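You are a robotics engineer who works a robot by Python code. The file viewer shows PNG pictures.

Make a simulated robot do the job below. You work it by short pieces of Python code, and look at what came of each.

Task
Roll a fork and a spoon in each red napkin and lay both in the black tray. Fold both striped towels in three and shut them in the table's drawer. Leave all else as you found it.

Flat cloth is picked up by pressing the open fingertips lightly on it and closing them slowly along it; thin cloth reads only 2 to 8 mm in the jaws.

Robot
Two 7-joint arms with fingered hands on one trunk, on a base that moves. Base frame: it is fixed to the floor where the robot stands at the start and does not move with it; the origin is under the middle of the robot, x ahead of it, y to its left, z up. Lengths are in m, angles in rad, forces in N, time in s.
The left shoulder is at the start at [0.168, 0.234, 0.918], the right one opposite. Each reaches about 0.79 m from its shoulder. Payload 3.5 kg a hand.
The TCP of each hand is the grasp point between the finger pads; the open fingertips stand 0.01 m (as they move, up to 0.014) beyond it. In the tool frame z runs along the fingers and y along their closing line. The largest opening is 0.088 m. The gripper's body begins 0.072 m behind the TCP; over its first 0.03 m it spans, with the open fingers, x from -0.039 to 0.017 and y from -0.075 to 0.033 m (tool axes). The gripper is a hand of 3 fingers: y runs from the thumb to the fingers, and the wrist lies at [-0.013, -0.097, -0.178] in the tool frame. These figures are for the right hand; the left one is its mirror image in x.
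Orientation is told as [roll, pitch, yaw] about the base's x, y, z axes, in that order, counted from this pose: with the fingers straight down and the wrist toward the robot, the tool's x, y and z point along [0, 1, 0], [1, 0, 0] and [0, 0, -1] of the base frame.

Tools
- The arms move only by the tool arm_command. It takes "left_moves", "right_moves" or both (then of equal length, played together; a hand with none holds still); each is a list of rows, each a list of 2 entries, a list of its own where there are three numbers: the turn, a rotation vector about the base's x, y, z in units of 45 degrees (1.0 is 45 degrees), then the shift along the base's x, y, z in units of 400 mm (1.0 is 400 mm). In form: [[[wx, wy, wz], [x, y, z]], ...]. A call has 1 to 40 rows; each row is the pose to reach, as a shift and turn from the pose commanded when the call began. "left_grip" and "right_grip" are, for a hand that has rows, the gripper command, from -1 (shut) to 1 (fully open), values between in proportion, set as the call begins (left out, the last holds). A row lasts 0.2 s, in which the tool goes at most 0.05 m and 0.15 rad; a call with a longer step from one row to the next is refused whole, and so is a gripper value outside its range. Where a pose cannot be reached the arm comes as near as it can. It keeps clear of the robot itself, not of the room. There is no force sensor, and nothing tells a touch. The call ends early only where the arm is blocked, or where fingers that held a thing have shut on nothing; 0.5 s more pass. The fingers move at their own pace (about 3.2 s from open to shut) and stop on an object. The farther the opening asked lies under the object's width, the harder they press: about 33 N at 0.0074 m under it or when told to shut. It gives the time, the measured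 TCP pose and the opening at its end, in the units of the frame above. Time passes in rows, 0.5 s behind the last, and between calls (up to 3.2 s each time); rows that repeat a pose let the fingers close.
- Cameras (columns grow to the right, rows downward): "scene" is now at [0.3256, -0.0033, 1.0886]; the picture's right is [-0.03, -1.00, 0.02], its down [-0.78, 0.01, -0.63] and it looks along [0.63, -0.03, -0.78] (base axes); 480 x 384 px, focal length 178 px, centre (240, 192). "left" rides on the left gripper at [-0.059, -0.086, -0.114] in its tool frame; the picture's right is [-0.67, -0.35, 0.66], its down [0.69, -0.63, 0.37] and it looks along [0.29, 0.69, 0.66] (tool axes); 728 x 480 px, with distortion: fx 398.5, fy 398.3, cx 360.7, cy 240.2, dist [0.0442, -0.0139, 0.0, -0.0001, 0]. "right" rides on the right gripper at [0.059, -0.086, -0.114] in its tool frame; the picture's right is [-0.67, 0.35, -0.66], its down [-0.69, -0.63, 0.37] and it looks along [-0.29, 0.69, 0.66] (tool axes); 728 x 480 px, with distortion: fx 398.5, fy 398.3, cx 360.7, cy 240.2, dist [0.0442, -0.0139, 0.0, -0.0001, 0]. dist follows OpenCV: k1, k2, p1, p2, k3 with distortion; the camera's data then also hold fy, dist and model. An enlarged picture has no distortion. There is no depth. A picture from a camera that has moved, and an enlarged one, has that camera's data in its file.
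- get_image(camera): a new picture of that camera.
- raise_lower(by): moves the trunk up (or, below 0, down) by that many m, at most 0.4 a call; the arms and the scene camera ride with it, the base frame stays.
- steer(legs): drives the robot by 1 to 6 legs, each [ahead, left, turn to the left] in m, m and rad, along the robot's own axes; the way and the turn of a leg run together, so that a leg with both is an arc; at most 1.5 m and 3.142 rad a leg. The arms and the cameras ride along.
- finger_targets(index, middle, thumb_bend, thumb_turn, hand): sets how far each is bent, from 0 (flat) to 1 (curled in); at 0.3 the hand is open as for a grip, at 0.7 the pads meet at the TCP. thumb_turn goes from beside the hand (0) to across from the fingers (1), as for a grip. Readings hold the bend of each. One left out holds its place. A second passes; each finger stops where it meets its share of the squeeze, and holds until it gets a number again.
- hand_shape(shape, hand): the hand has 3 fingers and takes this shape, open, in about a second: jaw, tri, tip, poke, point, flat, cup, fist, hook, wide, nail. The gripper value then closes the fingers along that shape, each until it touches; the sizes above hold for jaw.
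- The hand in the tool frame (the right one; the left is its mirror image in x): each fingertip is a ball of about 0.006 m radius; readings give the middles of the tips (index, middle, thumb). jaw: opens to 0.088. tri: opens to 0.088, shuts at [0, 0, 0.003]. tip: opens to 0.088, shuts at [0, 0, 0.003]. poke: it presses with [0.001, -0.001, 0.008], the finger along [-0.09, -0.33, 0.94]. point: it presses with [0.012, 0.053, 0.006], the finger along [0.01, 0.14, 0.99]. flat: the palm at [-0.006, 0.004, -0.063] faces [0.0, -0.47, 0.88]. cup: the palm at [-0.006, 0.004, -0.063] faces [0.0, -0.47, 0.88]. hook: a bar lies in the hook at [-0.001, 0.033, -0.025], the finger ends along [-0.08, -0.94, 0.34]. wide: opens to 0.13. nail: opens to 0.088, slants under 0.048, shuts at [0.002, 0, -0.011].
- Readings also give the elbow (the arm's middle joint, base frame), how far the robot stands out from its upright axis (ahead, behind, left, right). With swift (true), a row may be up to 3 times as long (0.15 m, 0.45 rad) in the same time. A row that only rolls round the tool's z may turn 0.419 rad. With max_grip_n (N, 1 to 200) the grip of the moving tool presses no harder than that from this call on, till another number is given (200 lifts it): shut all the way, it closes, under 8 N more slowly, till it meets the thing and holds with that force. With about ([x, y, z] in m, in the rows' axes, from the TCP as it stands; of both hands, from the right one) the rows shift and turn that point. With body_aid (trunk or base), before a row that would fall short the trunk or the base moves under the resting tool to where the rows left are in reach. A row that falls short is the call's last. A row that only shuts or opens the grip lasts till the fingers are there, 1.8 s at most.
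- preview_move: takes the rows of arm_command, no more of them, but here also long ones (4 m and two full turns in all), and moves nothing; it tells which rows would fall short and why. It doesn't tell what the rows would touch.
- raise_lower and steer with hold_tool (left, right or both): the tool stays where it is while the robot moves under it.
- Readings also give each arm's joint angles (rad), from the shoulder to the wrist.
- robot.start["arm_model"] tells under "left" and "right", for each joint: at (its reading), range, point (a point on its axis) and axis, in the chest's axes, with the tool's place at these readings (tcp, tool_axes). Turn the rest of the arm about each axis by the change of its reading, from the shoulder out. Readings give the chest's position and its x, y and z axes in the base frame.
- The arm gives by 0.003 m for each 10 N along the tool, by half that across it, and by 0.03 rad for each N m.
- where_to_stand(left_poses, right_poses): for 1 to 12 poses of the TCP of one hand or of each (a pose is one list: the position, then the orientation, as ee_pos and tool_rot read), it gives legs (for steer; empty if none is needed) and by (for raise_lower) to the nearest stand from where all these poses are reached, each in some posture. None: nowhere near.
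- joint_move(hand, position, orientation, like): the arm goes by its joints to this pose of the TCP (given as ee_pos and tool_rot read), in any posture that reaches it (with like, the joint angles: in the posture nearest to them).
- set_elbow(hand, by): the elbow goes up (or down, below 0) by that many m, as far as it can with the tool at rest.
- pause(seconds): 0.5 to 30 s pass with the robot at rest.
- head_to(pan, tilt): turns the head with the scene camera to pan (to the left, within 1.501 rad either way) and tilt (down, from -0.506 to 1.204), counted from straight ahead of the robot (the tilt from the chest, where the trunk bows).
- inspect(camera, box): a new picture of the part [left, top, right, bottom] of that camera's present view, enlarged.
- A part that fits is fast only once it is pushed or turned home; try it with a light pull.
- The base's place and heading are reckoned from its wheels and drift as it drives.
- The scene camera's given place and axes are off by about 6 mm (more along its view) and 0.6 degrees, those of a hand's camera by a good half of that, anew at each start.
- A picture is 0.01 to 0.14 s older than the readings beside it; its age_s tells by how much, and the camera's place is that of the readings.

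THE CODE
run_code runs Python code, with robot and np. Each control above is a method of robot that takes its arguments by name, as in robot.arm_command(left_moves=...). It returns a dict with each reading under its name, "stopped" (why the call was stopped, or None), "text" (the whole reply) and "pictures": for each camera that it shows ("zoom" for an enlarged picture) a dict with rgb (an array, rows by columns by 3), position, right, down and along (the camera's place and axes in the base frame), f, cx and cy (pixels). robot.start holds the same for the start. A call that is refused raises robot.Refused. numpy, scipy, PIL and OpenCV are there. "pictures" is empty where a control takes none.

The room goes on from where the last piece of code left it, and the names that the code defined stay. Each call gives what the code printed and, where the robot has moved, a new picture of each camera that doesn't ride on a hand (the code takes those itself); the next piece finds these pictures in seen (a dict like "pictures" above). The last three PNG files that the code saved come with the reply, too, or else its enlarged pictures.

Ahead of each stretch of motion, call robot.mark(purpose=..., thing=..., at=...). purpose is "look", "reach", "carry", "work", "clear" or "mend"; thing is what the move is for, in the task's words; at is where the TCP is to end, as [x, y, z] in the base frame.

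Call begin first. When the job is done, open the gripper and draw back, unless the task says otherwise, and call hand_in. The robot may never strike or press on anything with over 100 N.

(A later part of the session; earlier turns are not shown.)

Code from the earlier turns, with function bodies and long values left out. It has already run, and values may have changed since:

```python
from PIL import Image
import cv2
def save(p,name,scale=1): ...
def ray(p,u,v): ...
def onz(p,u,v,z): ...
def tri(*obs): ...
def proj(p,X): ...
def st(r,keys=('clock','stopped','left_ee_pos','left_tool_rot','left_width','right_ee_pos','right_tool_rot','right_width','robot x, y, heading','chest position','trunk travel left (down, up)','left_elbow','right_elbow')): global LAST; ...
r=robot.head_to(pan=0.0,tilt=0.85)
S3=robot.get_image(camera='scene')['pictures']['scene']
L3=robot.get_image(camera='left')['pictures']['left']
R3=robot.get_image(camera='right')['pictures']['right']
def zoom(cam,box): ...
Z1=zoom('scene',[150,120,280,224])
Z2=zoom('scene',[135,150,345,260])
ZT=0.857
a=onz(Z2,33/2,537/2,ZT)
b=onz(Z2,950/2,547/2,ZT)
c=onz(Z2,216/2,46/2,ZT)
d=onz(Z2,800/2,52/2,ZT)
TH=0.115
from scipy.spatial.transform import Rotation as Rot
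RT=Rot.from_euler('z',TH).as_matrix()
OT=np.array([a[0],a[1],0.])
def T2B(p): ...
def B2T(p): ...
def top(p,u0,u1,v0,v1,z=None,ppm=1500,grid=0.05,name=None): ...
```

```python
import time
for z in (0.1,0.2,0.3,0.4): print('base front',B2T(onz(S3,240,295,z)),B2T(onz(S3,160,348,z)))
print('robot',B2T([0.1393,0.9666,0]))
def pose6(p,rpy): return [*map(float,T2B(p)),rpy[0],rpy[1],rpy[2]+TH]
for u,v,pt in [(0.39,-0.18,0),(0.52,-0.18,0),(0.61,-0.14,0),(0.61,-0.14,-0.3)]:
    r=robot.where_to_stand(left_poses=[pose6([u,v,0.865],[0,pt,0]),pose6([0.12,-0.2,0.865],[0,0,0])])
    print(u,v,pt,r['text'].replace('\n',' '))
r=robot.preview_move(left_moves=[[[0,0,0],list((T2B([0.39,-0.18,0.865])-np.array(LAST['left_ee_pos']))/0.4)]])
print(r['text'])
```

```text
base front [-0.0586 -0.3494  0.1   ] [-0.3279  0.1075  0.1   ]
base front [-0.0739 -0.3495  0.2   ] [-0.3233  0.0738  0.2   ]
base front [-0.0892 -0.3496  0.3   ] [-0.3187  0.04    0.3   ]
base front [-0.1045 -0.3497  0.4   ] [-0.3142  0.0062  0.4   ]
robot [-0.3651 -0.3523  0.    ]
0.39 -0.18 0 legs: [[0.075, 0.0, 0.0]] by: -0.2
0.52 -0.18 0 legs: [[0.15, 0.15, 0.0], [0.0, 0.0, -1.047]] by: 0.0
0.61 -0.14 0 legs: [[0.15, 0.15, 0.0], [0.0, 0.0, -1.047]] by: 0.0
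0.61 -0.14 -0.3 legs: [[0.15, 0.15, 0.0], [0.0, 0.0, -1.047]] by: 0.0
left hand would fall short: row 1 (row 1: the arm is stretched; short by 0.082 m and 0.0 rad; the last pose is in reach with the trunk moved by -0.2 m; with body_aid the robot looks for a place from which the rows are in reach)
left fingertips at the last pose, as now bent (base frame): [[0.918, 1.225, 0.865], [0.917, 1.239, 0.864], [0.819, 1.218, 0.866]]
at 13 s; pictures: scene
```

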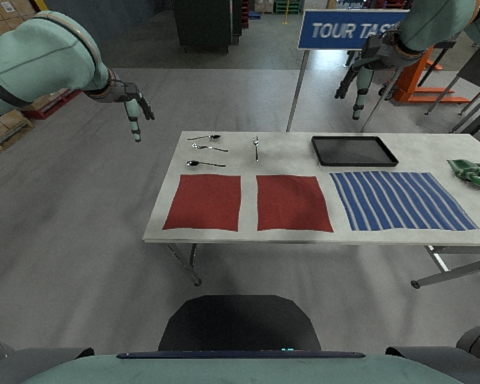

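```python
from scipy.optimize import least_squares
AM=robot.start['arm_model']
def fk(side,q,full=False):
    m=AM[side];R=np.eye(3);t=np.zeros(3);pts=[]
    for i in range(7):
        a=np.array(m['axis'][i]);a=a/np.linalg.norm(a);p=np.array(m['point'][i])
        pts.append(R@p+t)
        Ri=Rot.from_rotvec(a*(q[i]-m['at'][i])).as_matrix()
        t=R@(p-Ri@p)+t;R=R@Ri
    P=R@np.array(m['tcp'])+t;A=R@np.array(m['tool_axes']).T
    return (P,A,pts) if full else (P,A)
R00=np.array([[0,1,0],[1,0,0],[0,0,-1.]]).T
def rpy2R(rpy): return Rot.from_euler('xyz',rpy).as_matrix()@R00
def R2rpy(R): return Rot.from_matrix(R@R00.T).as_euler('xyz')
def chest(r): return np.array(r['chest position']),np.array(r['chest axes']).T
for sd in('left','right'):
    c,C=chest(LAST);P,A=fk(sd,LAST[sd+'_joint angles']);print(c+C@P,LAST[sd+'_ee_pos'],R2rpy(C@A))
def ik(side,P,A,q0,w=0.02):
    lo,hi=np.array(AM[side]['range']).T
    def f(q):
        p,a=fk(side,q)
        return np.r_[(p-P)*10,Rot.from_matrix(a@A.T).as_rotvec()*2,w*(q-q0)]
    s=least_squares(f,np.clip(q0,lo+.051,hi-.051),bounds=(lo+.05,hi-.05),max_nfev=60)
    p,a=fk(side,s.x)
    return s.x,np.linalg.norm(p-P),np.linalg.norm(Rot.from_matrix(a@A.T).as_rotvec())
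# cutlery heights from scene zoom + left camera
ZL=zoom('left',[370,80,600,260]); save(ZL,'a.png',1.5); print(ZL['rgb'].shape)
ZR=zoom('right',[130,80,270,190]); save(ZR,'b.png',1.2)
```

```text
[0.6155 1.2726 1.2076] [0.6202, 1.2727, 1.206] [ 0.0002 -0.0025  0.1246]
[0.6671 0.7868 1.2711] [0.6721, 0.7871, 1.2689] [-0.0022 -0.0059  0.1269]
(479, 728, 3)
at 13 s; pictures: a.png, b.png
```

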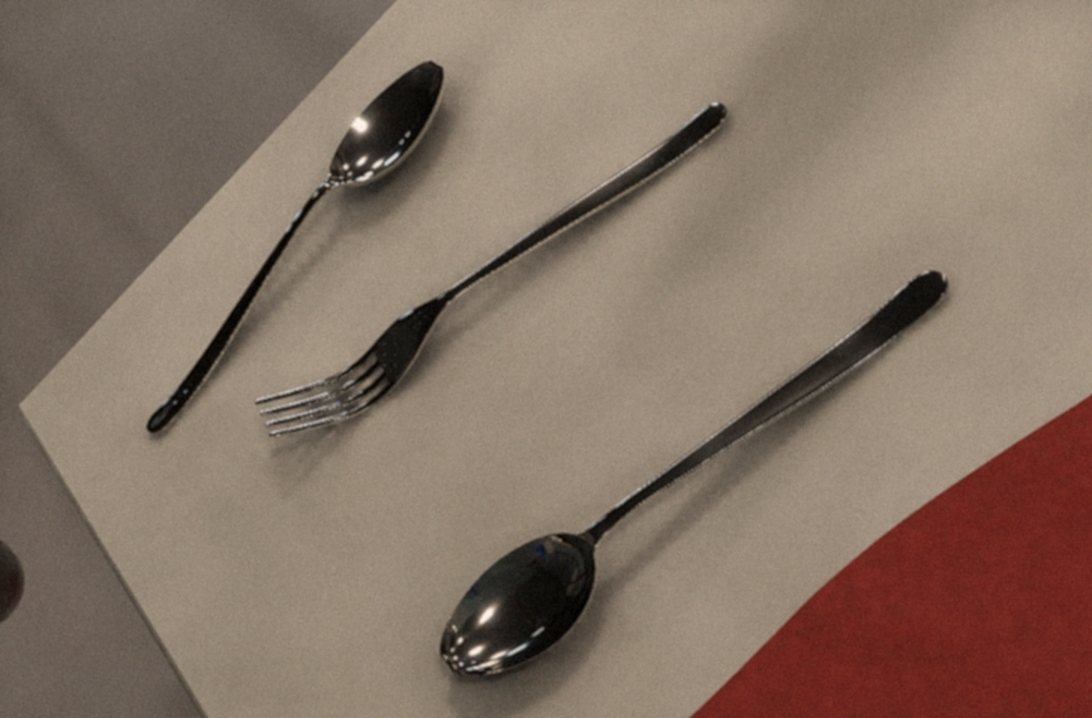

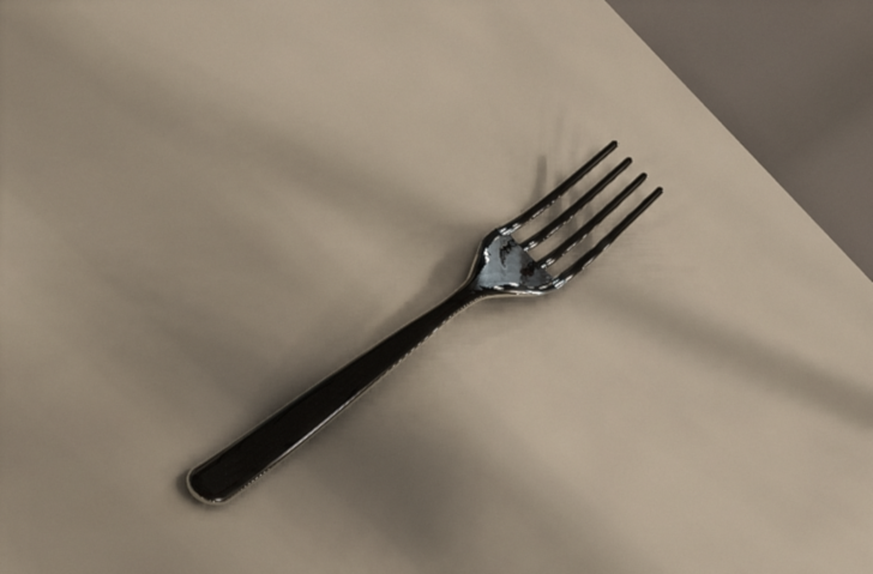

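```python
pts={'s1end':((560,340),(942,275)),'s1neck':((364,316),(590,537)),'s1tip':((272,320),(450,672)),
'f1end':((578,230),(724,106)),'f1neck':((420,199),(445,298)),'f1t':((320,168),(256,402)),'f1t2':((309,186),(269,436)),
's2end':((275,144),(150,431)),'s2neck':((442,121),(331,181)),'s2tip':((522,120),(438,62))}
for k,(a,b) in pts.items():
    x,e=tri((Z1,a[0]/2,a[1]/2),(ZL,b[0]/1.5,b[1]/1.5));print(k,B2T(x),e)
for k,(a,b) in {'f2end':((791,304),(197,497)),'f2neck':((785,192),(472,291)),'tl':((766,115),(617,142)),'tr':((794,115),(662,189))}.items():
    x,e=tri((Z1,a[0]/2,a[1]/2),(ZR,b[0]/1.2,b[1]/1.2));print(k,B2T(x),e)
robot.mark(purpose='reach',thing='spoon and fork',at=[0.62,1.27,1.056])
r=robot.raise_lower(by=-0.15); st(r); print(r['chest axes'],r['stands out'])
c,C=chest(r)
for fwd in (0.14,0.17,0.2):
  for sd,p,rpy in [('left',[0.60,-0.14,0.868],[0,0,0]),('left',[0.60,-0.14,0.868],[0,-0.2,0]),('left',[0.52,-0.18,0.868],[0,0,0]),('right',[0.5,-0.43,0.868],[0,0,1.57]),('left',[0.23,-0.56,0.868],[0,0,0]),('right',[0.23,-0.56,0.868],[0,0,0])]:
    cc=c+RT@[fwd,0,0]
    q,e,a=ik(sd,C.T@(T2B(p)-cc),C.T@RT@rpy2R(rpy),np.array(r[sd+'_joint angles']))
    print(fwd,sd,p,rpy,round(e,4),round(a,3),q.round(2))
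```

```text
s1end [ 0.377  -0.2777  0.8576] [0.0007, 0.0007]
s1neck [ 0.3821 -0.1499  0.8731] [0.0005, 0.0005]
s1tip [ 0.3865 -0.0862  0.8645] [0.0002, 0.0002]
f1end [ 0.4895 -0.2843  0.8593] [0.0009, 0.0009]
f1neck [ 0.5039 -0.1722  0.875 ] [0.0013, 0.0013]
f1t [ 0.5419 -0.0935  0.8725] [0.0004, 0.0004]
f1t2 [ 0.5247 -0.0883  0.8699] [0.001, 0.001]
s2end [ 0.5965 -0.0462  0.8551] [0.0007, 0.0007]
s2neck [ 0.6069 -0.1752  0.8693] [0.0009, 0.0009]
s2tip [ 0.6055 -0.2368  0.8719] [0.0014, 0.0014]
f2end [ 0.4031 -0.434   0.8623] [0.0041, 0.0041]
f2neck [ 0.5172 -0.4342  0.8684] [0.0029, 0.0029]
tl [ 0.6035 -0.4237  0.8739] [0.0032, 0.0032]
tr [ 0.5997 -0.4443  0.877 ] [0.0028, 0.0028]
clock=15.3 | stopped=None | left_ee_pos=[0.6184, 1.2728, 1.058] | left_tool_rot=[0.002, 0.0, 0.122] | left_width=0.0877 | right_ee_pos=[0.6703, 0.7868, 1.1208] | right_tool_rot=[-0.002, -0.003, 0.124] | right_width=0.0877 | robot x, y, heading=[0.1393, 0.9666, 0.122] | chest position=[0.1734, 0.9717, 1.1026] | trunk travel left (down, up)=[-0.182, 0.273] | left_elbow=[0.328, 1.48, 1.177] | right_elbow=[0.4339, 0.523, 1.22]
[[0.973, 0.1192, -0.1974], [-0.1216, 0.9926, 0.0], [0.1959, 0.024, 0.9803]] [0.57, 0.24, 0.55, 0.54]
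0.14 left [0.6, -0.14, 0.868] [0, 0, 0] 0.0322 0.12 [ 1.6   0.38 -1.08  0.2   1.45 -0.82  0.41]
0.14 left [0.6, -0.14, 0.868] [0, -0.2, 0] 0.0148 0.046 [ 1.58  0.38 -1.24  0.2   1.49 -0.63  0.41]
0.14 left [0.52, -0.18, 0.868] [0, 0, 0] 0.0001 0.0 [ 1.53  0.59 -1.19  0.79  1.39 -1.11  0.93]
0.14 right [0.5, -0.43, 0.868] [0, 0, 1.57] 0.03 0.149 [ 1.73  0.32 -2.17  0.2  -2.77 -1.39 -1.19]
0.14 left [0.23, -0.56, 0.868] [0, 0, 0] 0.0 0.0 [ 1.78 -0.07 -1.38  1.24  1.45 -1.85  2.3 ]
0.14 right [0.23, -0.56, 0.868] [0, 0, 0] 0.0001 0.001 [ 1.38  1.38 -1.38  2.38 -2.81  1.45 -2.02]
0.17 left [0.6, -0.14, 0.868] [0, 0, 0] 0.0129 0.051 [ 1.61  0.39 -1.13  0.2   1.54 -0.91  0.42]
0.17 left [0.6, -0.14, 0.868] [0, -0.2, 0] 0.0002 0.001 [ 1.53  0.54 -1.24  0.55  1.32 -0.75  0.71]
0.17 left [0.52, -0.18, 0.868] [0, 0, 0] 0.0001 0.0 [ 1.48  0.71 -1.18  1.07  1.33 -1.19  1.11]
0.17 right [0.5, -0.43, 0.868] [0, 0, 1.57] 0.015 0.076 [ 1.73  0.32 -2.15  0.2  -2.76 -1.48 -1.14]
0.17 left [0.23, -0.56, 0.868] [0, 0, 0] 0.0 0.0 [ 1.8  -0.07 -1.41  1.34  1.5  -1.92  2.43]
0.17 right [0.23, -0.56, 0.868] [0, 0, 0] 0.002 0.016 [ 2.01  1.34 -2.14  2.46 -2.81  1.21 -1.59]
0.2 left [0.6, -0.14, 0.868] [0, 0, 0] 0.0002 0.001 [ 1.55  0.54 -1.16  0.54  1.49 -1.03  0.66]
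0.2 left [0.6, -0.14, 0.868] [0, -0.2, 0] 0.0001 0.0 [ 1.46  0.71 -1.21  0.92  1.15 -0.87  1.  ]
0.2 left [0.52, -0.18, 0.868] [0, 0, 0] 0.0 0.0 [ 1.44  0.8  -1.16  1.28  1.3  -1.26  1.25]
0.2 right [0.5, -0.43, 0.868] [0, 0, 1.57] 0.0009 0.005 [ 1.75  0.38 -2.11  0.33 -2.81 -1.48 -1.12]
0.2 left [0.23, -0.56, 0.868] [0, 0, 0] 0.0 0.0 [ 1.83 -0.08 -1.44  1.43  1.57 -1.97  2.55]
0.2 right [0.23, -0.56, 0.868] [0, 0, 0] 0.0184 0.095 [ 0.97  1.34 -0.9   2.46 -2.81  1.68 -2.27]
at 15 s; pictures: scene
```

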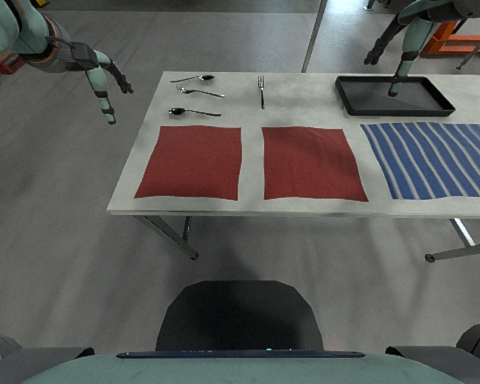

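```python
S4=seen['scene']
x,e=tri((S3,240,295),(S4,240,281));print('base top front',B2T(x),e)
robot.mark(purpose='reach',thing='spoon and fork',at=[0.817,1.297,1.058])
r=robot.steer(legs=[[0.195,0.0,0.0]]); st(r)
def pic(c): return robot.get_image(camera=c)['pictures'][c]
S5=pic('scene');L5=pic('left');R5=pic('right')
save(L5,'l.png');save(R5,'r.png')
```

```text
base top front [-0.1605 -0.3501  0.7666] [0.0, 0.0]
clock=17.6 | stopped=None | left_ee_pos=[0.8109, 1.3014, 1.0563] | left_tool_rot=[0.002, 0.003, 0.129] | left_width=0.0877 | right_ee_pos=[0.8662, 0.8159, 1.1193] | right_tool_rot=[-0.002, 0.0, 0.131] | right_width=0.0877 | robot x, y, heading=[0.3361, 0.9926, 0.13] | chest position=[0.3678, 0.9973, 1.1025] | trunk travel left (down, up)=[-0.182, 0.272] | left_elbow=[0.518, 1.506, 1.177] | right_elbow=[0.631, 0.55, 1.22]
at 18 s; pictures: scene, l.png, r.png
```

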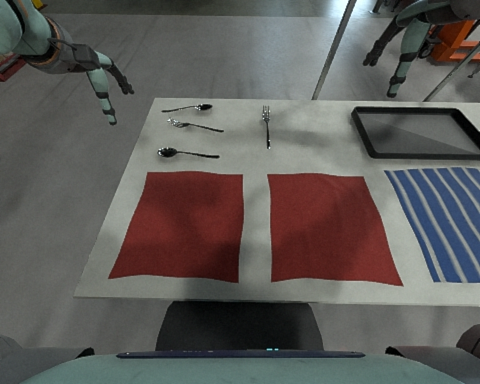

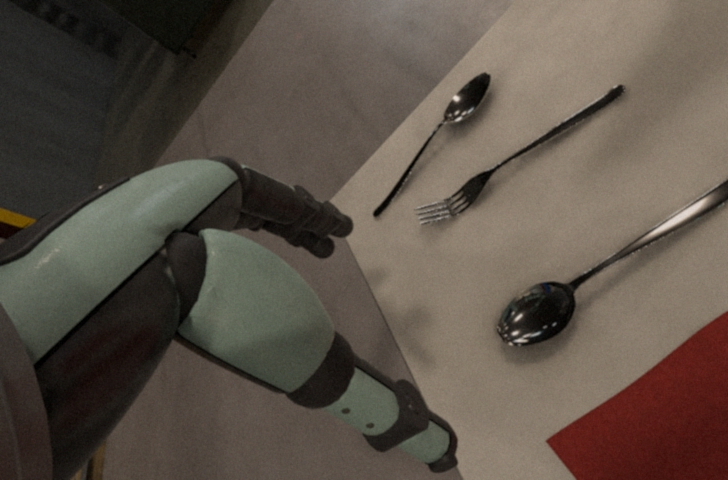

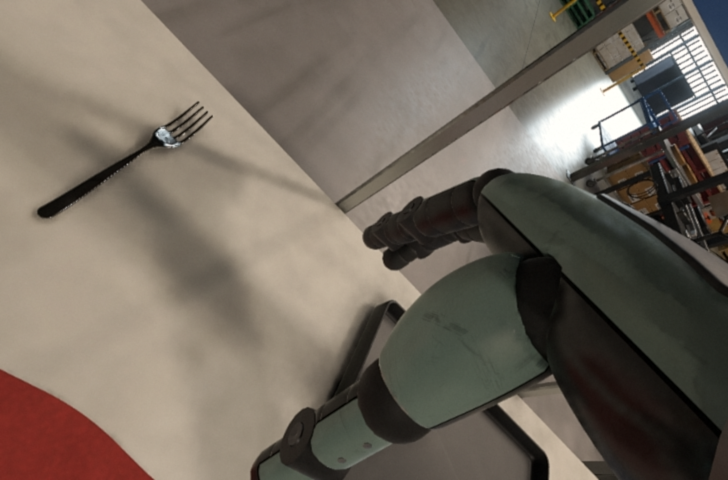

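```python
Z5=zoom('scene',[145,85,295,205]); save(Z5,'a.png',2)
Z5w=zoom('scene',[60,80,420,330])
top(Z5w,-0.03,0.72,-0.8,0.03,name='b.png',ppm=1400)
a=top(L5,0.28,0.70,-0.35,0.03,ppm=1800);b=top(R5,0.28,0.70,-0.65,-0.35,ppm=1800)
Image.fromarray(np.hstack([a,b])).save('c.png')
```

```text
at 18 s; pictures: a.png, b.png, c.png
```

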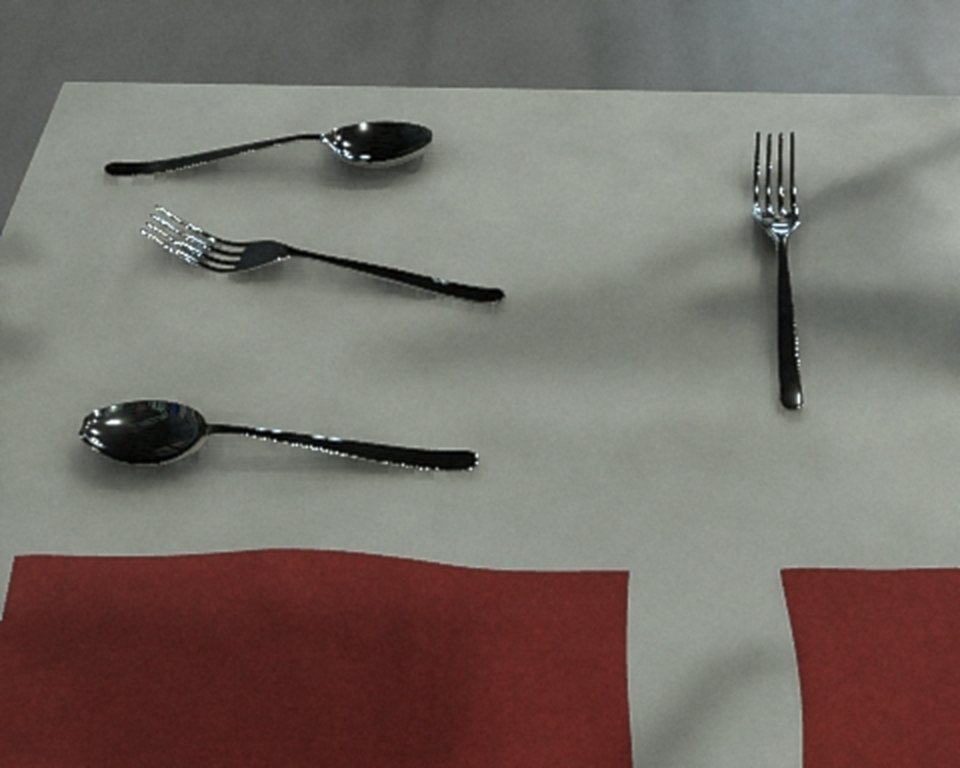

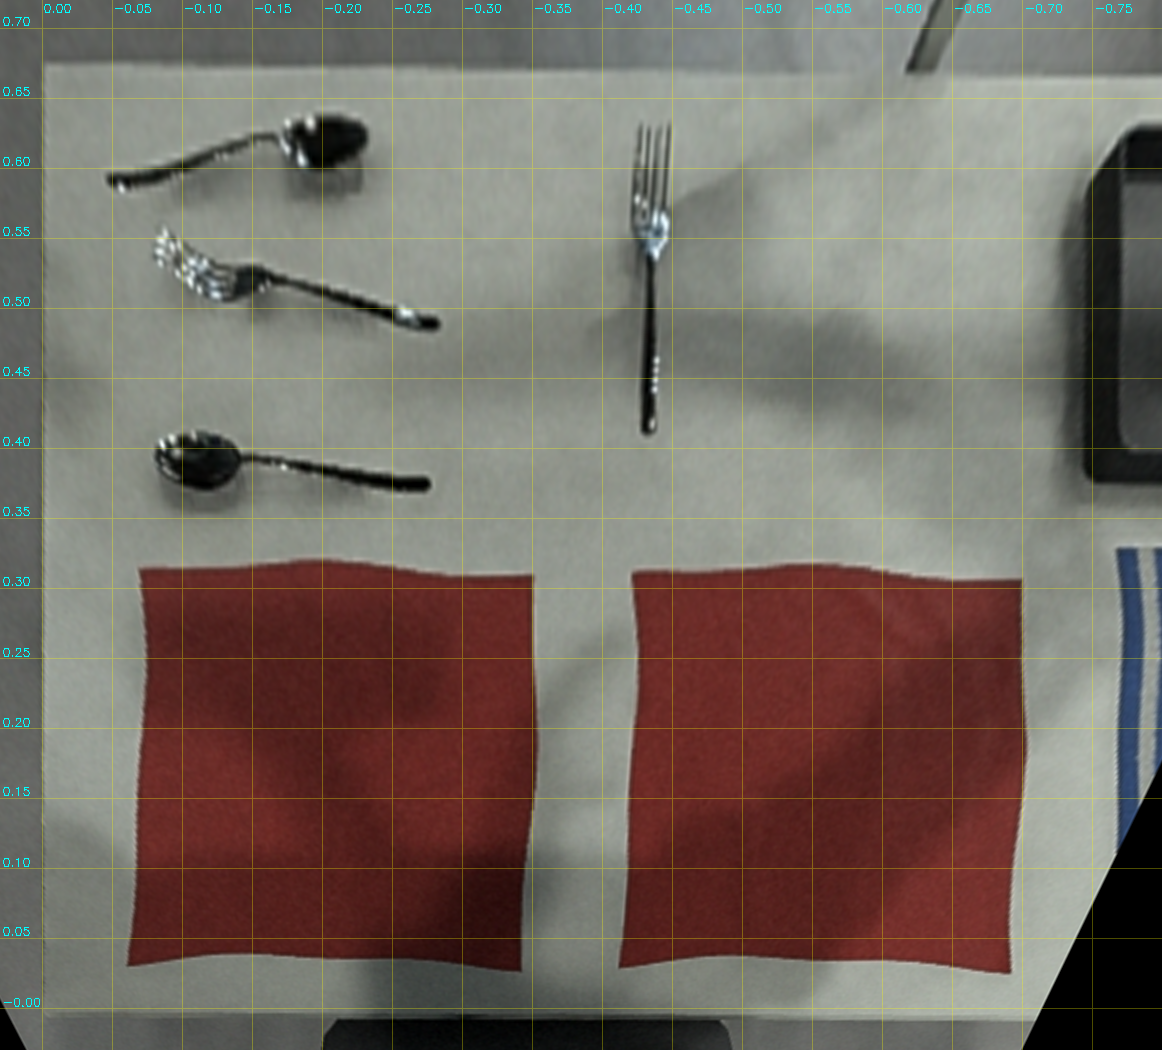

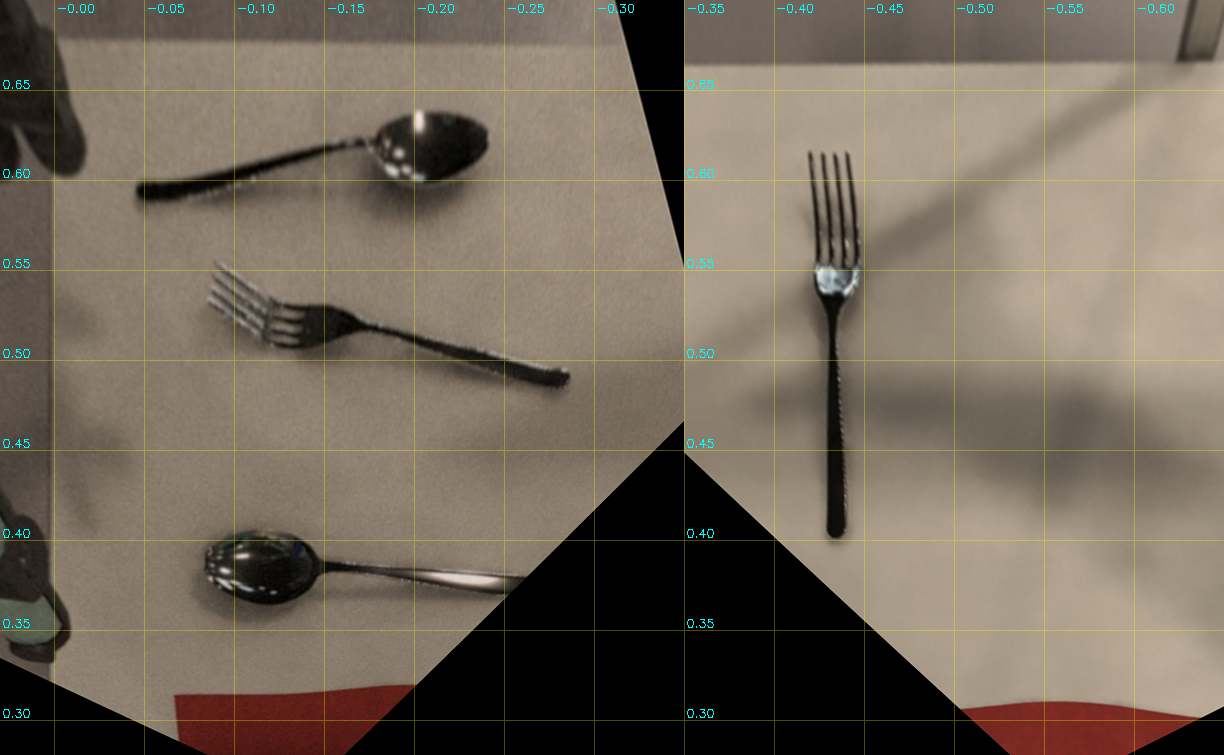

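```python
from scipy.interpolate import CubicHermiteSpline, PchipInterpolator
CMD={}
def sync(r=None,sides=('left','right')):
    r=r or LAST
    for s in sides: CMD[s]=(np.array(r[s+'_ee_pos']),rpy2R(r[s+'_tool_rot']))
def TR(rpy): return RT@rpy2R(rpy)
def cur(s):
    P,R=CMD[s]; return B2T(P),R2rpy(RT.T@R)
def meas(s,r=None):
    r=r or LAST
    return B2T(r[s+'_ee_pos']),R2rpy(RT.T@rpy2R(r[s+'_tool_rot']))
def tipsT(s,r=None):
    r=r or LAST
    R=rpy2R(r[s+'_tool_rot']);P=np.array(r[s+'_ee_pos'])
    return np.array([B2T(P+R@np.array(t)) for t in r[s+'_fingertips']])
def plan(left=None,right=None,step=0.034,hold=0,pre=0,rstep=0.11):
    # keys: (pos in table frame, rpy in table frame or matrix in base)
    K={s:k for s,k in(('left',left),('right',right)) if k}
    n=len(next(iter(K.values())))
    steps=list(step) if hasattr(step,'__len__') else [step]*n
    D={}
    for s,k in K.items():
        assert len(k)==n
        P0,R0=CMD[s]
        D[s]=np.array([np.zeros(6)]+[np.r_[Rot.from_matrix((np.array(o) if np.ndim(o)==2 else TR(o))@R0.T).as_rotvec(),T2B(p)-P0] for p,o in k])
    seg=[]
    for i in range(n):
        seg.append(max(1,*[max(np.linalg.norm(d[i+1,3:]-d[i,3:])/steps[i],np.linalg.norm(d[i+1,:3]-d[i,:3])/rstep) for d in D.values()]))
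    seg=np.array(seg);N=int(np.ceil(seg.sum()))
    while True:
        t=np.r_[0,np.cumsum(seg)]/seg.sum()*N; out={};ok=True
        for s,d in D.items():
            dv=PchipInterpolator(t,d).derivative()(t); dv[0]=0.5*(d[1]-d[0])/(t[1]-t[0]); dv[-1]=0.4*(d[-1]-d[-2])/(t[-1]-t[-2])
            x=CubicHermiteSpline(t,d,dv)(np.arange(N+1))
            rr=Rot.from_rotvec(x[:,:3])
            if np.linalg.norm(np.diff(x[:,3:],axis=0),axis=1).max()>0.049 or (rr[1:]*rr[:-1].inv()).magnitude().max()>0.147: ok=False
            out[s]=np.vstack([np.zeros((pre,6)),x[1:]]+[x[-1:]]*hold)
        if ok: return out
        N+=1
def rows(x): return [[[float(a) for a in r[:3]/(np.pi/4)],[float(a) for a in r[3:]/0.4]] for r in x]
def gv(w): return float(np.clip(w/0.088*2-1,-1,1))
def rep(r):
    global LAST; LAST=r
    print('t',r['clock'],'stopped',r['stopped'],*[f"\n  {s}: {meas(s)[0]} {meas(s)[1].round(3)} w={r[s+'_width']} err={(np.array(r[s+'_ee_pos'])-CMD[s][0])*1000}" for s in('left','right')])
    extra=[l for l in r['text'].split('\n') if not any(l.startswith(k) for k in('clock','left_','right_','trunk travel','robot x','stands out','chest','head pan'))]
    if extra: print('  NOTE',extra)
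def run(out,lw=None,rw=None,quiet=False,**kw):
    a={s+'_moves':rows(x) for s,x in out.items()}
    if lw is not None:a['left_grip']=gv(lw)
    if rw is not None:a['right_grip']=gv(rw)
    r=robot.arm_command(**a,**kw)
    for s,x in out.items():
        P0,R0=CMD[s]; CMD[s]=(P0+x[-1,3:],Rot.from_rotvec(x[-1,:3]).as_matrix()@R0)
    global LAST; LAST=r
    if not quiet or r['stopped']: rep(r)
    if r['stopped']: sync(r,list(out))
    return r
def prev(out):
    r=robot.preview_move(**{s+'_moves':rows(x) for s,x in out.items()}); 
    t='\n'.join(l for l in r['text'].split('\n') if 'fingertips at' not in l)
    print(len(next(iter(out.values()))),'rows:',t); return 'fall short' not in t
def go(left=None,right=None,lw=None,rw=None,step=0.034,hold=0,pre=0,rstep=0.11,check=True,quiet=False,**kw):
    out=plan(left,right,step,hold,pre,rstep)
    if check and not prev(out): raise RuntimeError('would fall short')
    r=run(out,lw,rw,quiet,**kw)
    if r['stopped']: raise RuntimeError('stopped: '+str(r['stopped']))
    return r
def grip(lw=None,rw=None,n=1,**kw):
    return run({s:np.zeros((n,6)) for s,w in(('left',lw),('right',rw)) if w is not None},lw,rw,**kw)
def mark(purpose,thing,p): robot.mark(purpose=purpose,thing=thing,at=[round(float(a),4) for a in T2B(p)])
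sync()
print(cur('left'),cur('right'))
g=[0.379,-0.168,0.870]
mark('reach','spoon',g)
go(left=[([0.375,-0.155,0.96],[0,0,0.04]),([0.379,-0.168,0.91],[0,0,-0.04])],lw=0.04)
L6=pic('left');save(L6,'l.png',1.5)
print(tipsT('left'),proj(L6,[T2B(t) for t in tipsT('left')])*1.5)
```

```text
(array([ 0.3404, -0.0968,  1.0563]), array([0.002, 0.003, 0.014])) (array([ 0.3397, -0.5854,  1.1193]), array([-0.002,  0.   ,  0.016]))
5 rows: every row is in reach
t 19.6 stopped None 
  left: [ 0.3785 -0.1675  0.9114] [ 0.002 -0.003 -0.036] w=0.0394 err=[-0.5658  0.4083  1.4   ] 
  right: [ 0.3398 -0.5858  1.1189] [-0.002  0.     0.016] w=0.0877 err=[ 0.2 -0.3 -0.4]
  NOTE ["left joints allow a turn about the tool's z of: [2.443, -1.047]"]
[[ 0.4039 -0.1728  0.9091]
 [ 0.4043 -0.1585  0.9084]
 [ 0.3513 -0.1661  0.9076]] [[545.5256 389.1424]
 [514.3587 423.0811]
 [617.7732 560.1664]]
at 20 s; pictures: scene, l.png
```

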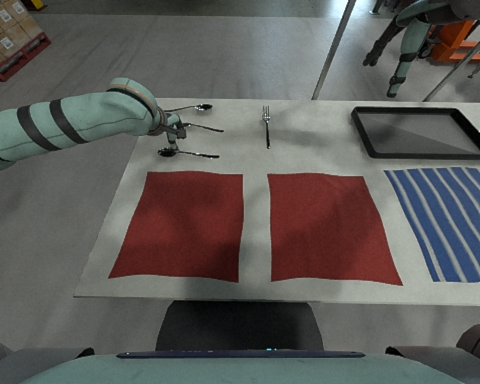

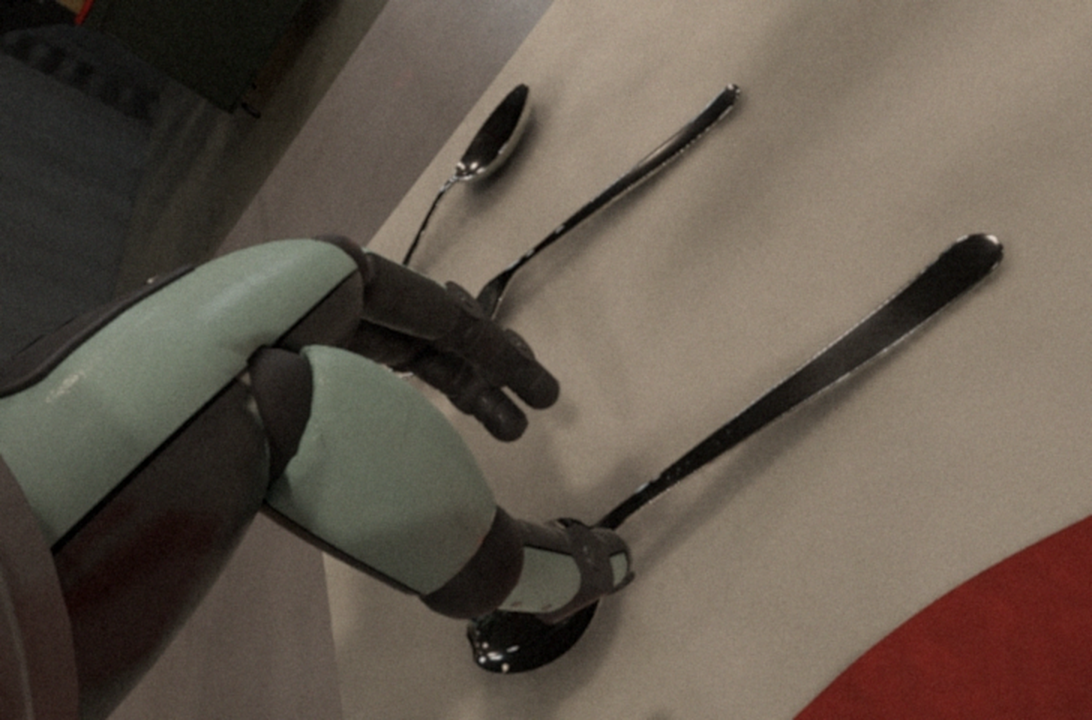

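```python
def fixL(p):
    q=dict(p);k=p['f']/398.5;q['cx']=p['cx']-3*k;q['cy']=p['cy']+0.7*k;return q
l5,l6=fixL(L5),fixL(L6)
for k,(a,b) in {'f1end':((623,87),(738,87)),'s2tip':((487,73),(525,85)),'s2neck':((444,122),(457,178)),'f1neck':((495,170),(518,265)),'s1tip':((500,337),(476,660))}.items():
    x,e=tri((l5,*a),(l6,b[0]/1.5,b[1]/1.5));print(k,B2T(x),e)
x,e=tri((Z5,478/2,459/2),(l6,997/1.5,240/1.5));print('s1end',B2T(x),e)
x,e=tri((Z5,208/2,428/2),(l5,573,285));print('s1neck',B2T(x),e)
x,e=tri((Z5,15/2,556/2),(l5,546,440));print('napkin corner',B2T(x),e)
x,e=tri((Z5,105/2,168/2),(l5,375,216));print('s2end',B2T(x),e)
for z in(0.866,0.870,0.874): print(z,B2T(onz(l6,660/1.5,486/1.5,z)),B2T(onz(l6,720/1.5,444/1.5,z)),B2T(onz(l5,620,256,z)),B2T(onz(Z5,255/2,432/2,z)))
```

```text
f1end [ 0.4821 -0.2846  0.8644] [0.0005, 0.0005]
s2tip [ 0.6011 -0.2387  0.8745] [0.0001, 0.0001]
s2neck [ 0.5995 -0.1781  0.8728] [0.001, 0.001]
f1neck [ 0.5054 -0.1767  0.8703] [0.0014, 0.0014]
s1tip [ 0.3782 -0.0892  0.8732] [0.0016, 0.0016]
s1end [ 0.3717 -0.2789  0.8611] [0.0001, 0.0001]
s1neck [ 0.3763 -0.1526  0.876 ] [0.0004, 0.0004]
napkin corner [ 0.3134 -0.0699  0.8582] [0.0001, 0.0001]
s2end [ 0.5763 -0.0543  0.8686] [0.0004, 0.0004]
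0.866 [ 0.3813 -0.1723  0.866 ] [ 0.3782 -0.1946  0.866 ] [ 0.3772 -0.1876  0.866 ] [ 0.3828 -0.1708  0.866 ]
0.87 [ 0.379  -0.1735  0.87  ] [ 0.376  -0.1953  0.87  ] [ 0.3756 -0.1872  0.87  ] [ 0.3792 -0.1725  0.87  ]
0.874 [ 0.3767 -0.1748  0.874 ] [ 0.3737 -0.196   0.874 ] [ 0.374  -0.1868  0.874 ] [ 0.3756 -0.1742  0.874 ]
at 20 s; pictures: none, as the robot has not moved
```

```python
g=[0.376,-0.170,0.871]
mark('reach','spoon',g)
go(left=[(g,[0,0,-0.036])],step=0.02)
grip(lw=0,max_grip_n=20)
print(LAST['left_fingertips'],LAST['left_bend'])
save(pic('left'),'l0.png',1.2)
mark('carry','spoon',[0.235,-0.2,0.875])
go(left=[([0.368,-0.171,0.905],[0,0,-0.03])],step=0.02)
L7=pic('left');save(L7,'l.png',1.2)
save(zoom('scene',[110,100,260,220]),'z.png',2)
```

```text
2 rows: every row is in reach
t 20.4 stopped None 
  left: [ 0.3754 -0.1694  0.8723] [ 0.003 -0.003 -0.036] w=0.0394 err=[-0.7152  0.5393  1.3   ] 
  right: [ 0.3401 -0.5856  1.1188] [-0.002  0.     0.016] w=0.0877 err=[ 0.4 -0.1 -0.5]
  NOTE ["left joints allow a turn about the tool's z of: [2.618, -0.873]"]
t 22.7 stopped None 
  left: [ 0.3751 -0.1697  0.872 ] [ 0.002 -0.003 -0.036] w=0.0 err=[-0.9152  0.2393  1.    ] 
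  right: [ 0.3398 -0.5858  1.1188] [-0.002  0.     0.016] w=0.0877 err=[ 0.2 -0.3 -0.5]
  NOTE ["left joints allow a turn about the tool's z of: [2.618, -0.873]"]
[[-0.0037, 0.0004, 0.0015], [0.01, 0.0021, 0.0022], [0.0014, 0.0009, -0.0005]] [0.72, 0.72, 0.74, 1.0]
2 rows: every row is in reach
t 23.6 stopped None 
  left: [ 0.367  -0.1706  0.9067] [ 0.002  0.    -0.031] w=0.0 err=[-1.0827  0.2507  1.7   ] 
  right: [ 0.3399 -0.5859  1.1187] [-0.002  0.     0.016] w=0.0877 err=[ 0.3 -0.4 -0.6]
  NOTE ["left joints allow a turn about the tool's z of: [2.443, -0.873]"]
at 24 s; pictures: scene, l0.png, l.png, z.png
```

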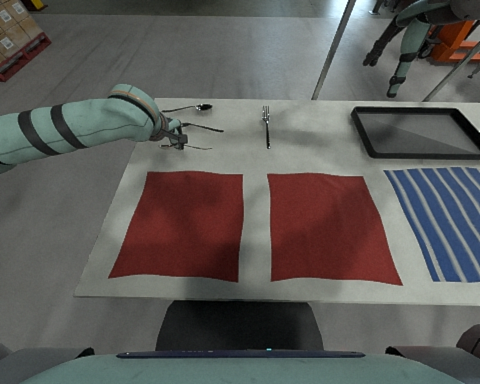

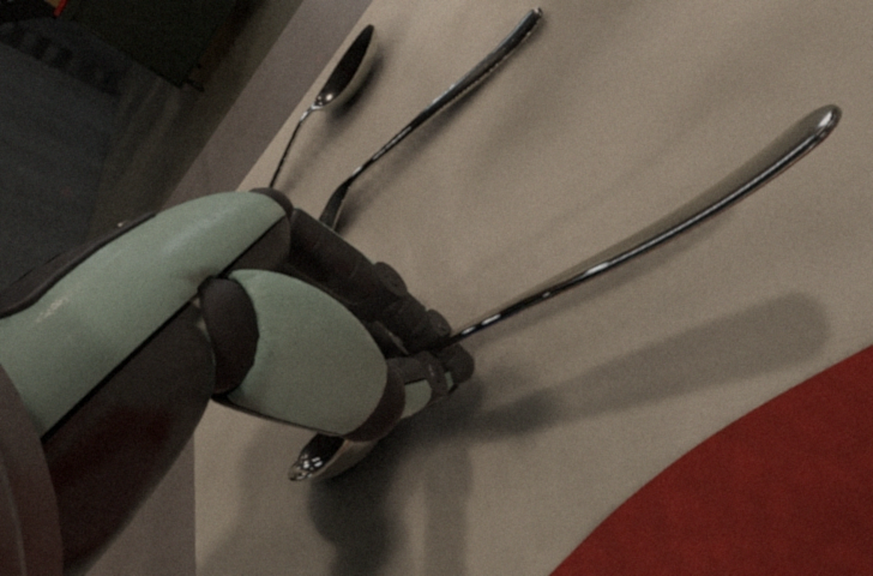

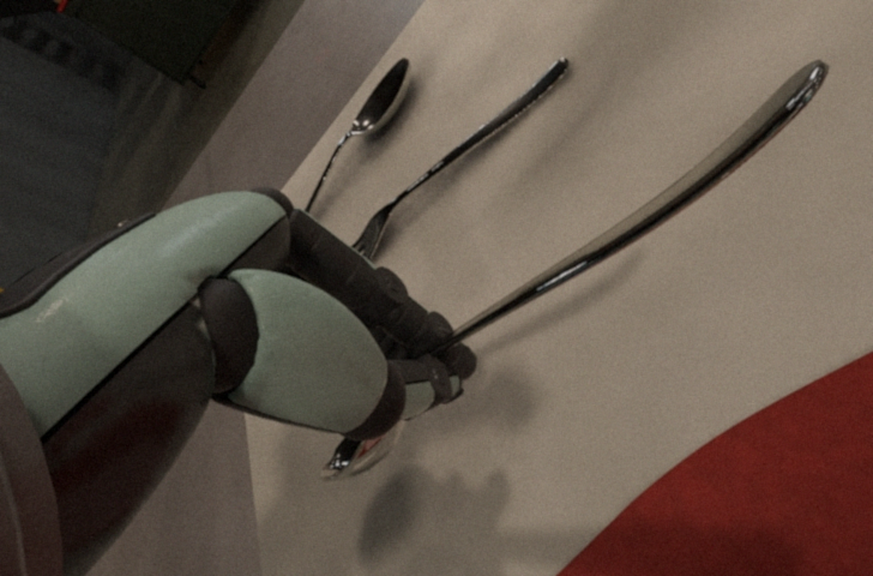

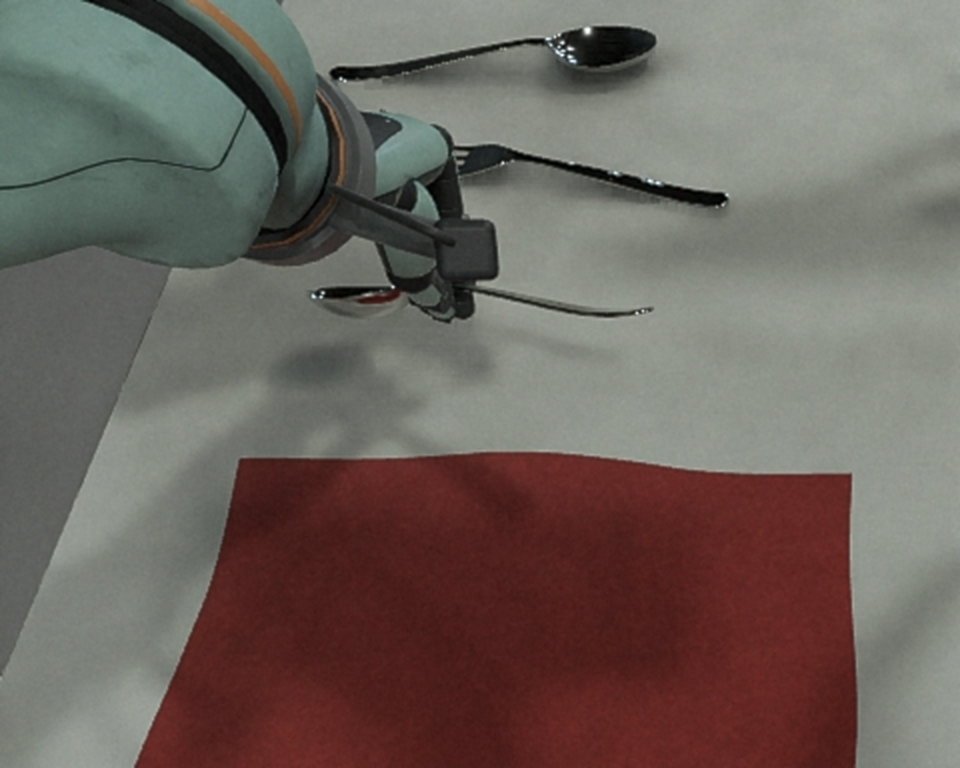

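```python
g=[0.223,-0.195,0.872]
mark('carry','spoon',g)
go(left=[([0.29,-0.186,0.905],[0,0,-0.015]),([0.23,-0.195,0.89],[0,0,0]),(g,[0,0,0])],step=[0.03,0.025,0.012])
save(pic('left'),'l0.png',1.2)
mark('clear','spoon',g)
grip(lw=0.03)
save(pic('left'),'l.png',1.2)
save(zoom('scene',[110,130,270,258]),'z.png',2)
```

```text
7 rows: left hand would fall short: row 5, 6, 7 (row 5: joint 4 at its end (1 is at the shoulder); short by 0.009 m and 0.0 rad; the last pose is in reach with the trunk moved by 0.05 m; with body_aid the robot looks for a place from which the rows are in reach)
Traceback (most recent call last):
  File "code18", line 4, in <module>
    go(left=[([0.29,-0.186,0.905],[0,0,-0.015]),([0.23,-0.195,0.89],[0,0,0]),(g,[0,0,0])],step=[0.03,0.025,0.012])
    ~~^^^^^^^^^^^^^^^^^^^^^^^^^^^^^^^^^^^^^^^^^^^^^^^^^^^^^^^^^^^^^^^^^^^^^^^^^^^^^^^^^^^^^^^^^^^^^^^^^^^^^^^^^^^^
  File "code15", line 65, in go
    if check and not prev(out): raise RuntimeError('would fall short')
                                ^^^^^^^^^^^^^^^^^^^^^^^^^^^^^^^^^^^^^^
RuntimeError: would fall short
at 24 s; pictures: scene
```

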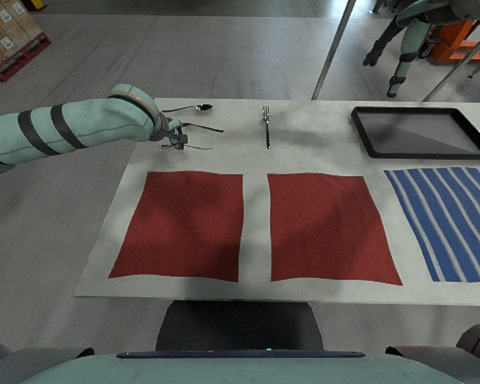

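```python
g=[0.228,-0.195,0.872]
for b in (0.06,0.1,0.14,0.18):
    out=plan(left=[([0.29,-0.186,0.905],[0,b/2,-0.015]),([0.234,-0.195,0.89],[0,b,0]),(g,[0,b,0])],step=[0.03,0.025,0.012])
    if prev(out): break
else: raise RuntimeError
print(b)
mark('carry','spoon',g)
run(out)
save(pic('left'),'l0.png',1.2)
mark('clear','spoon',g)
grip(lw=0.03)
save(pic('left'),'l.png',1.2)
save(zoom('scene',[110,130,270,258]),'z.png',2)
```

```text
7 rows: every row is in reach
0.06
t 25.6 stopped None 
  left: [ 0.2276 -0.1943  0.8737] [-0.004  0.061  0.002] w=0.0 err=[-0.4614  0.6567  1.7   ] 
  right: [ 0.3397 -0.5858  1.119 ] [-0.002  0.     0.016] w=0.0877 err=[ 0.1 -0.4 -0.3]
  NOTE ["left joints allow a turn about the tool's z of: [2.967, -0.349]"]
t 27.1 stopped None 
  left: [ 0.2277 -0.1944  0.8737] [-0.004  0.061  0.002] w=0.0277 err=[-0.3614  0.5567  1.7   ] 
  right: [ 0.3398 -0.5859  1.1188] [-0.002  0.     0.016] w=0.0877 err=[ 0.2 -0.4 -0.5]
  NOTE ["left joints allow a turn about the tool's z of: [2.967, -0.349]"]
at 27 s; pictures: scene, l0.png, l.png, z.png
```

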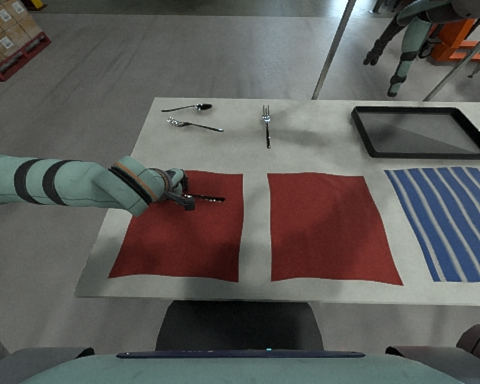

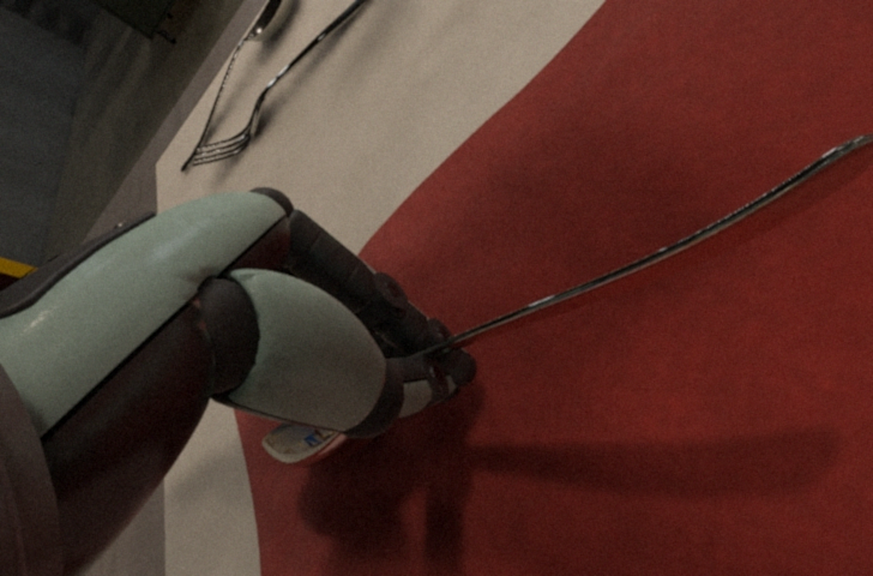

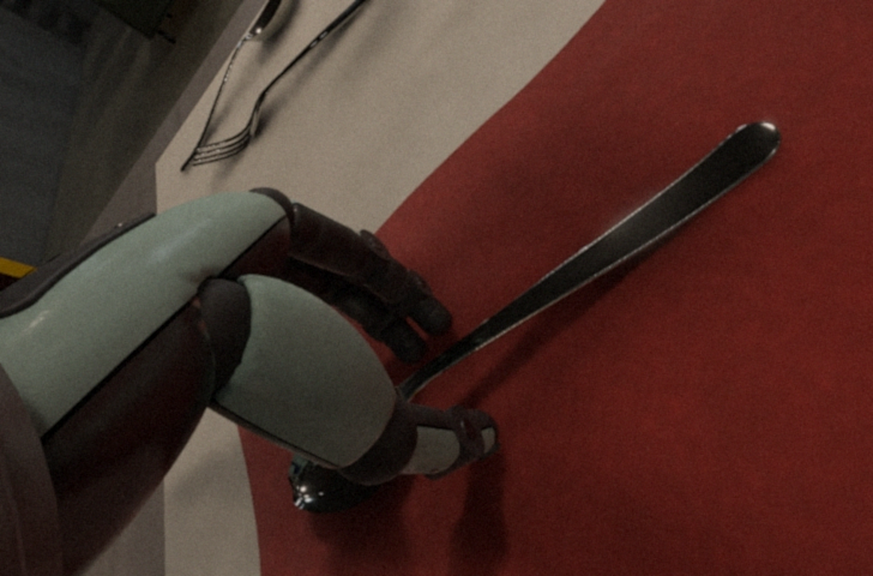

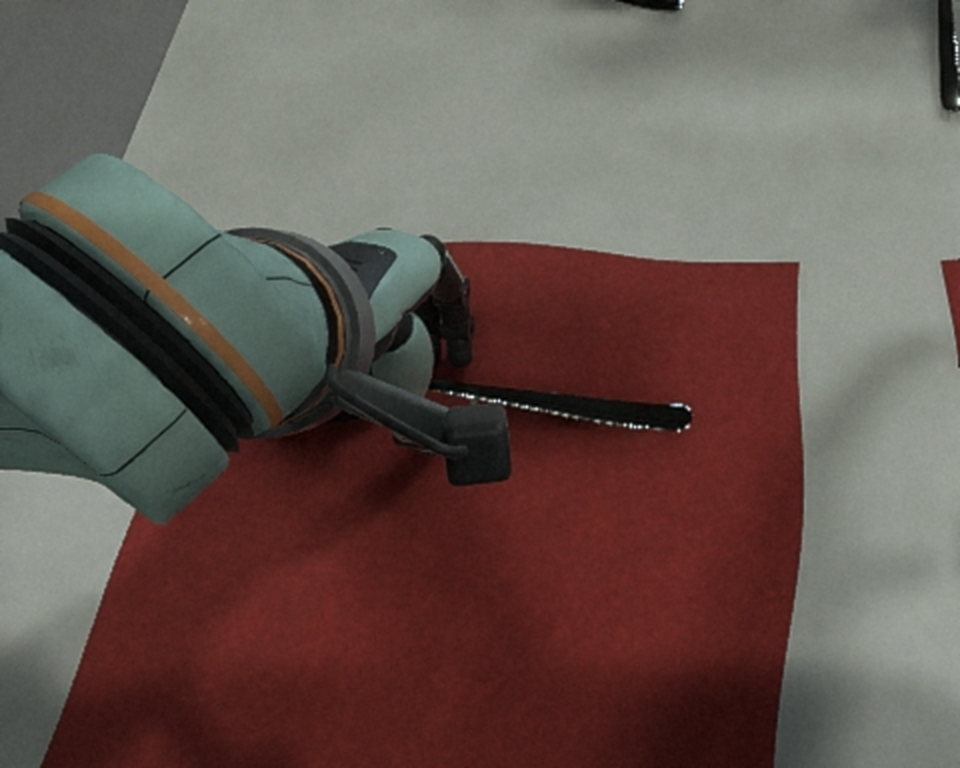

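```python
g=[0.503,-0.187,0.869]
mark('reach','fork',g)
go(left=[([0.235,-0.195,0.905],[0,0.06,0]),([0.40,-0.19,0.93],[0,0.02,-0.12]),([0.503,-0.187,0.91],[0,0,-0.19])],lw=0.036,step=[0.02,0.036,0.034])
L8=pic('left');save(L8,'l.png',1.5)
Z8=zoom('scene',[110,130,270,258]);save(Z8,'z.png',2)
l8=fixL(L8)
a=top(l8,0.44,0.66,-0.32,-0.03,z=0.870,ppm=2000,grid=0.02);b=top(l5,0.44,0.66,-0.32,-0.03,z=0.870,ppm=2000,grid=0.02)
Image.fromarray(np.hstack([a,b])).save('c.png')
```

```text
10 rows: every row is in reach
t 29.6 stopped None 
  left: [ 0.5018 -0.1868  0.9116] [ 0.002  0.005 -0.185] w=0.0331 err=[-1.227   0.0542  1.6   ] 
  right: [ 0.3397 -0.586   1.1189] [-0.002  0.     0.016] w=0.0877 err=[ 0.1 -0.6 -0.4]
  NOTE ["left joints allow a turn about the tool's z of: [1.222, -1.571]"]
at 30 s; pictures: scene, l.png, z.png, c.png
```

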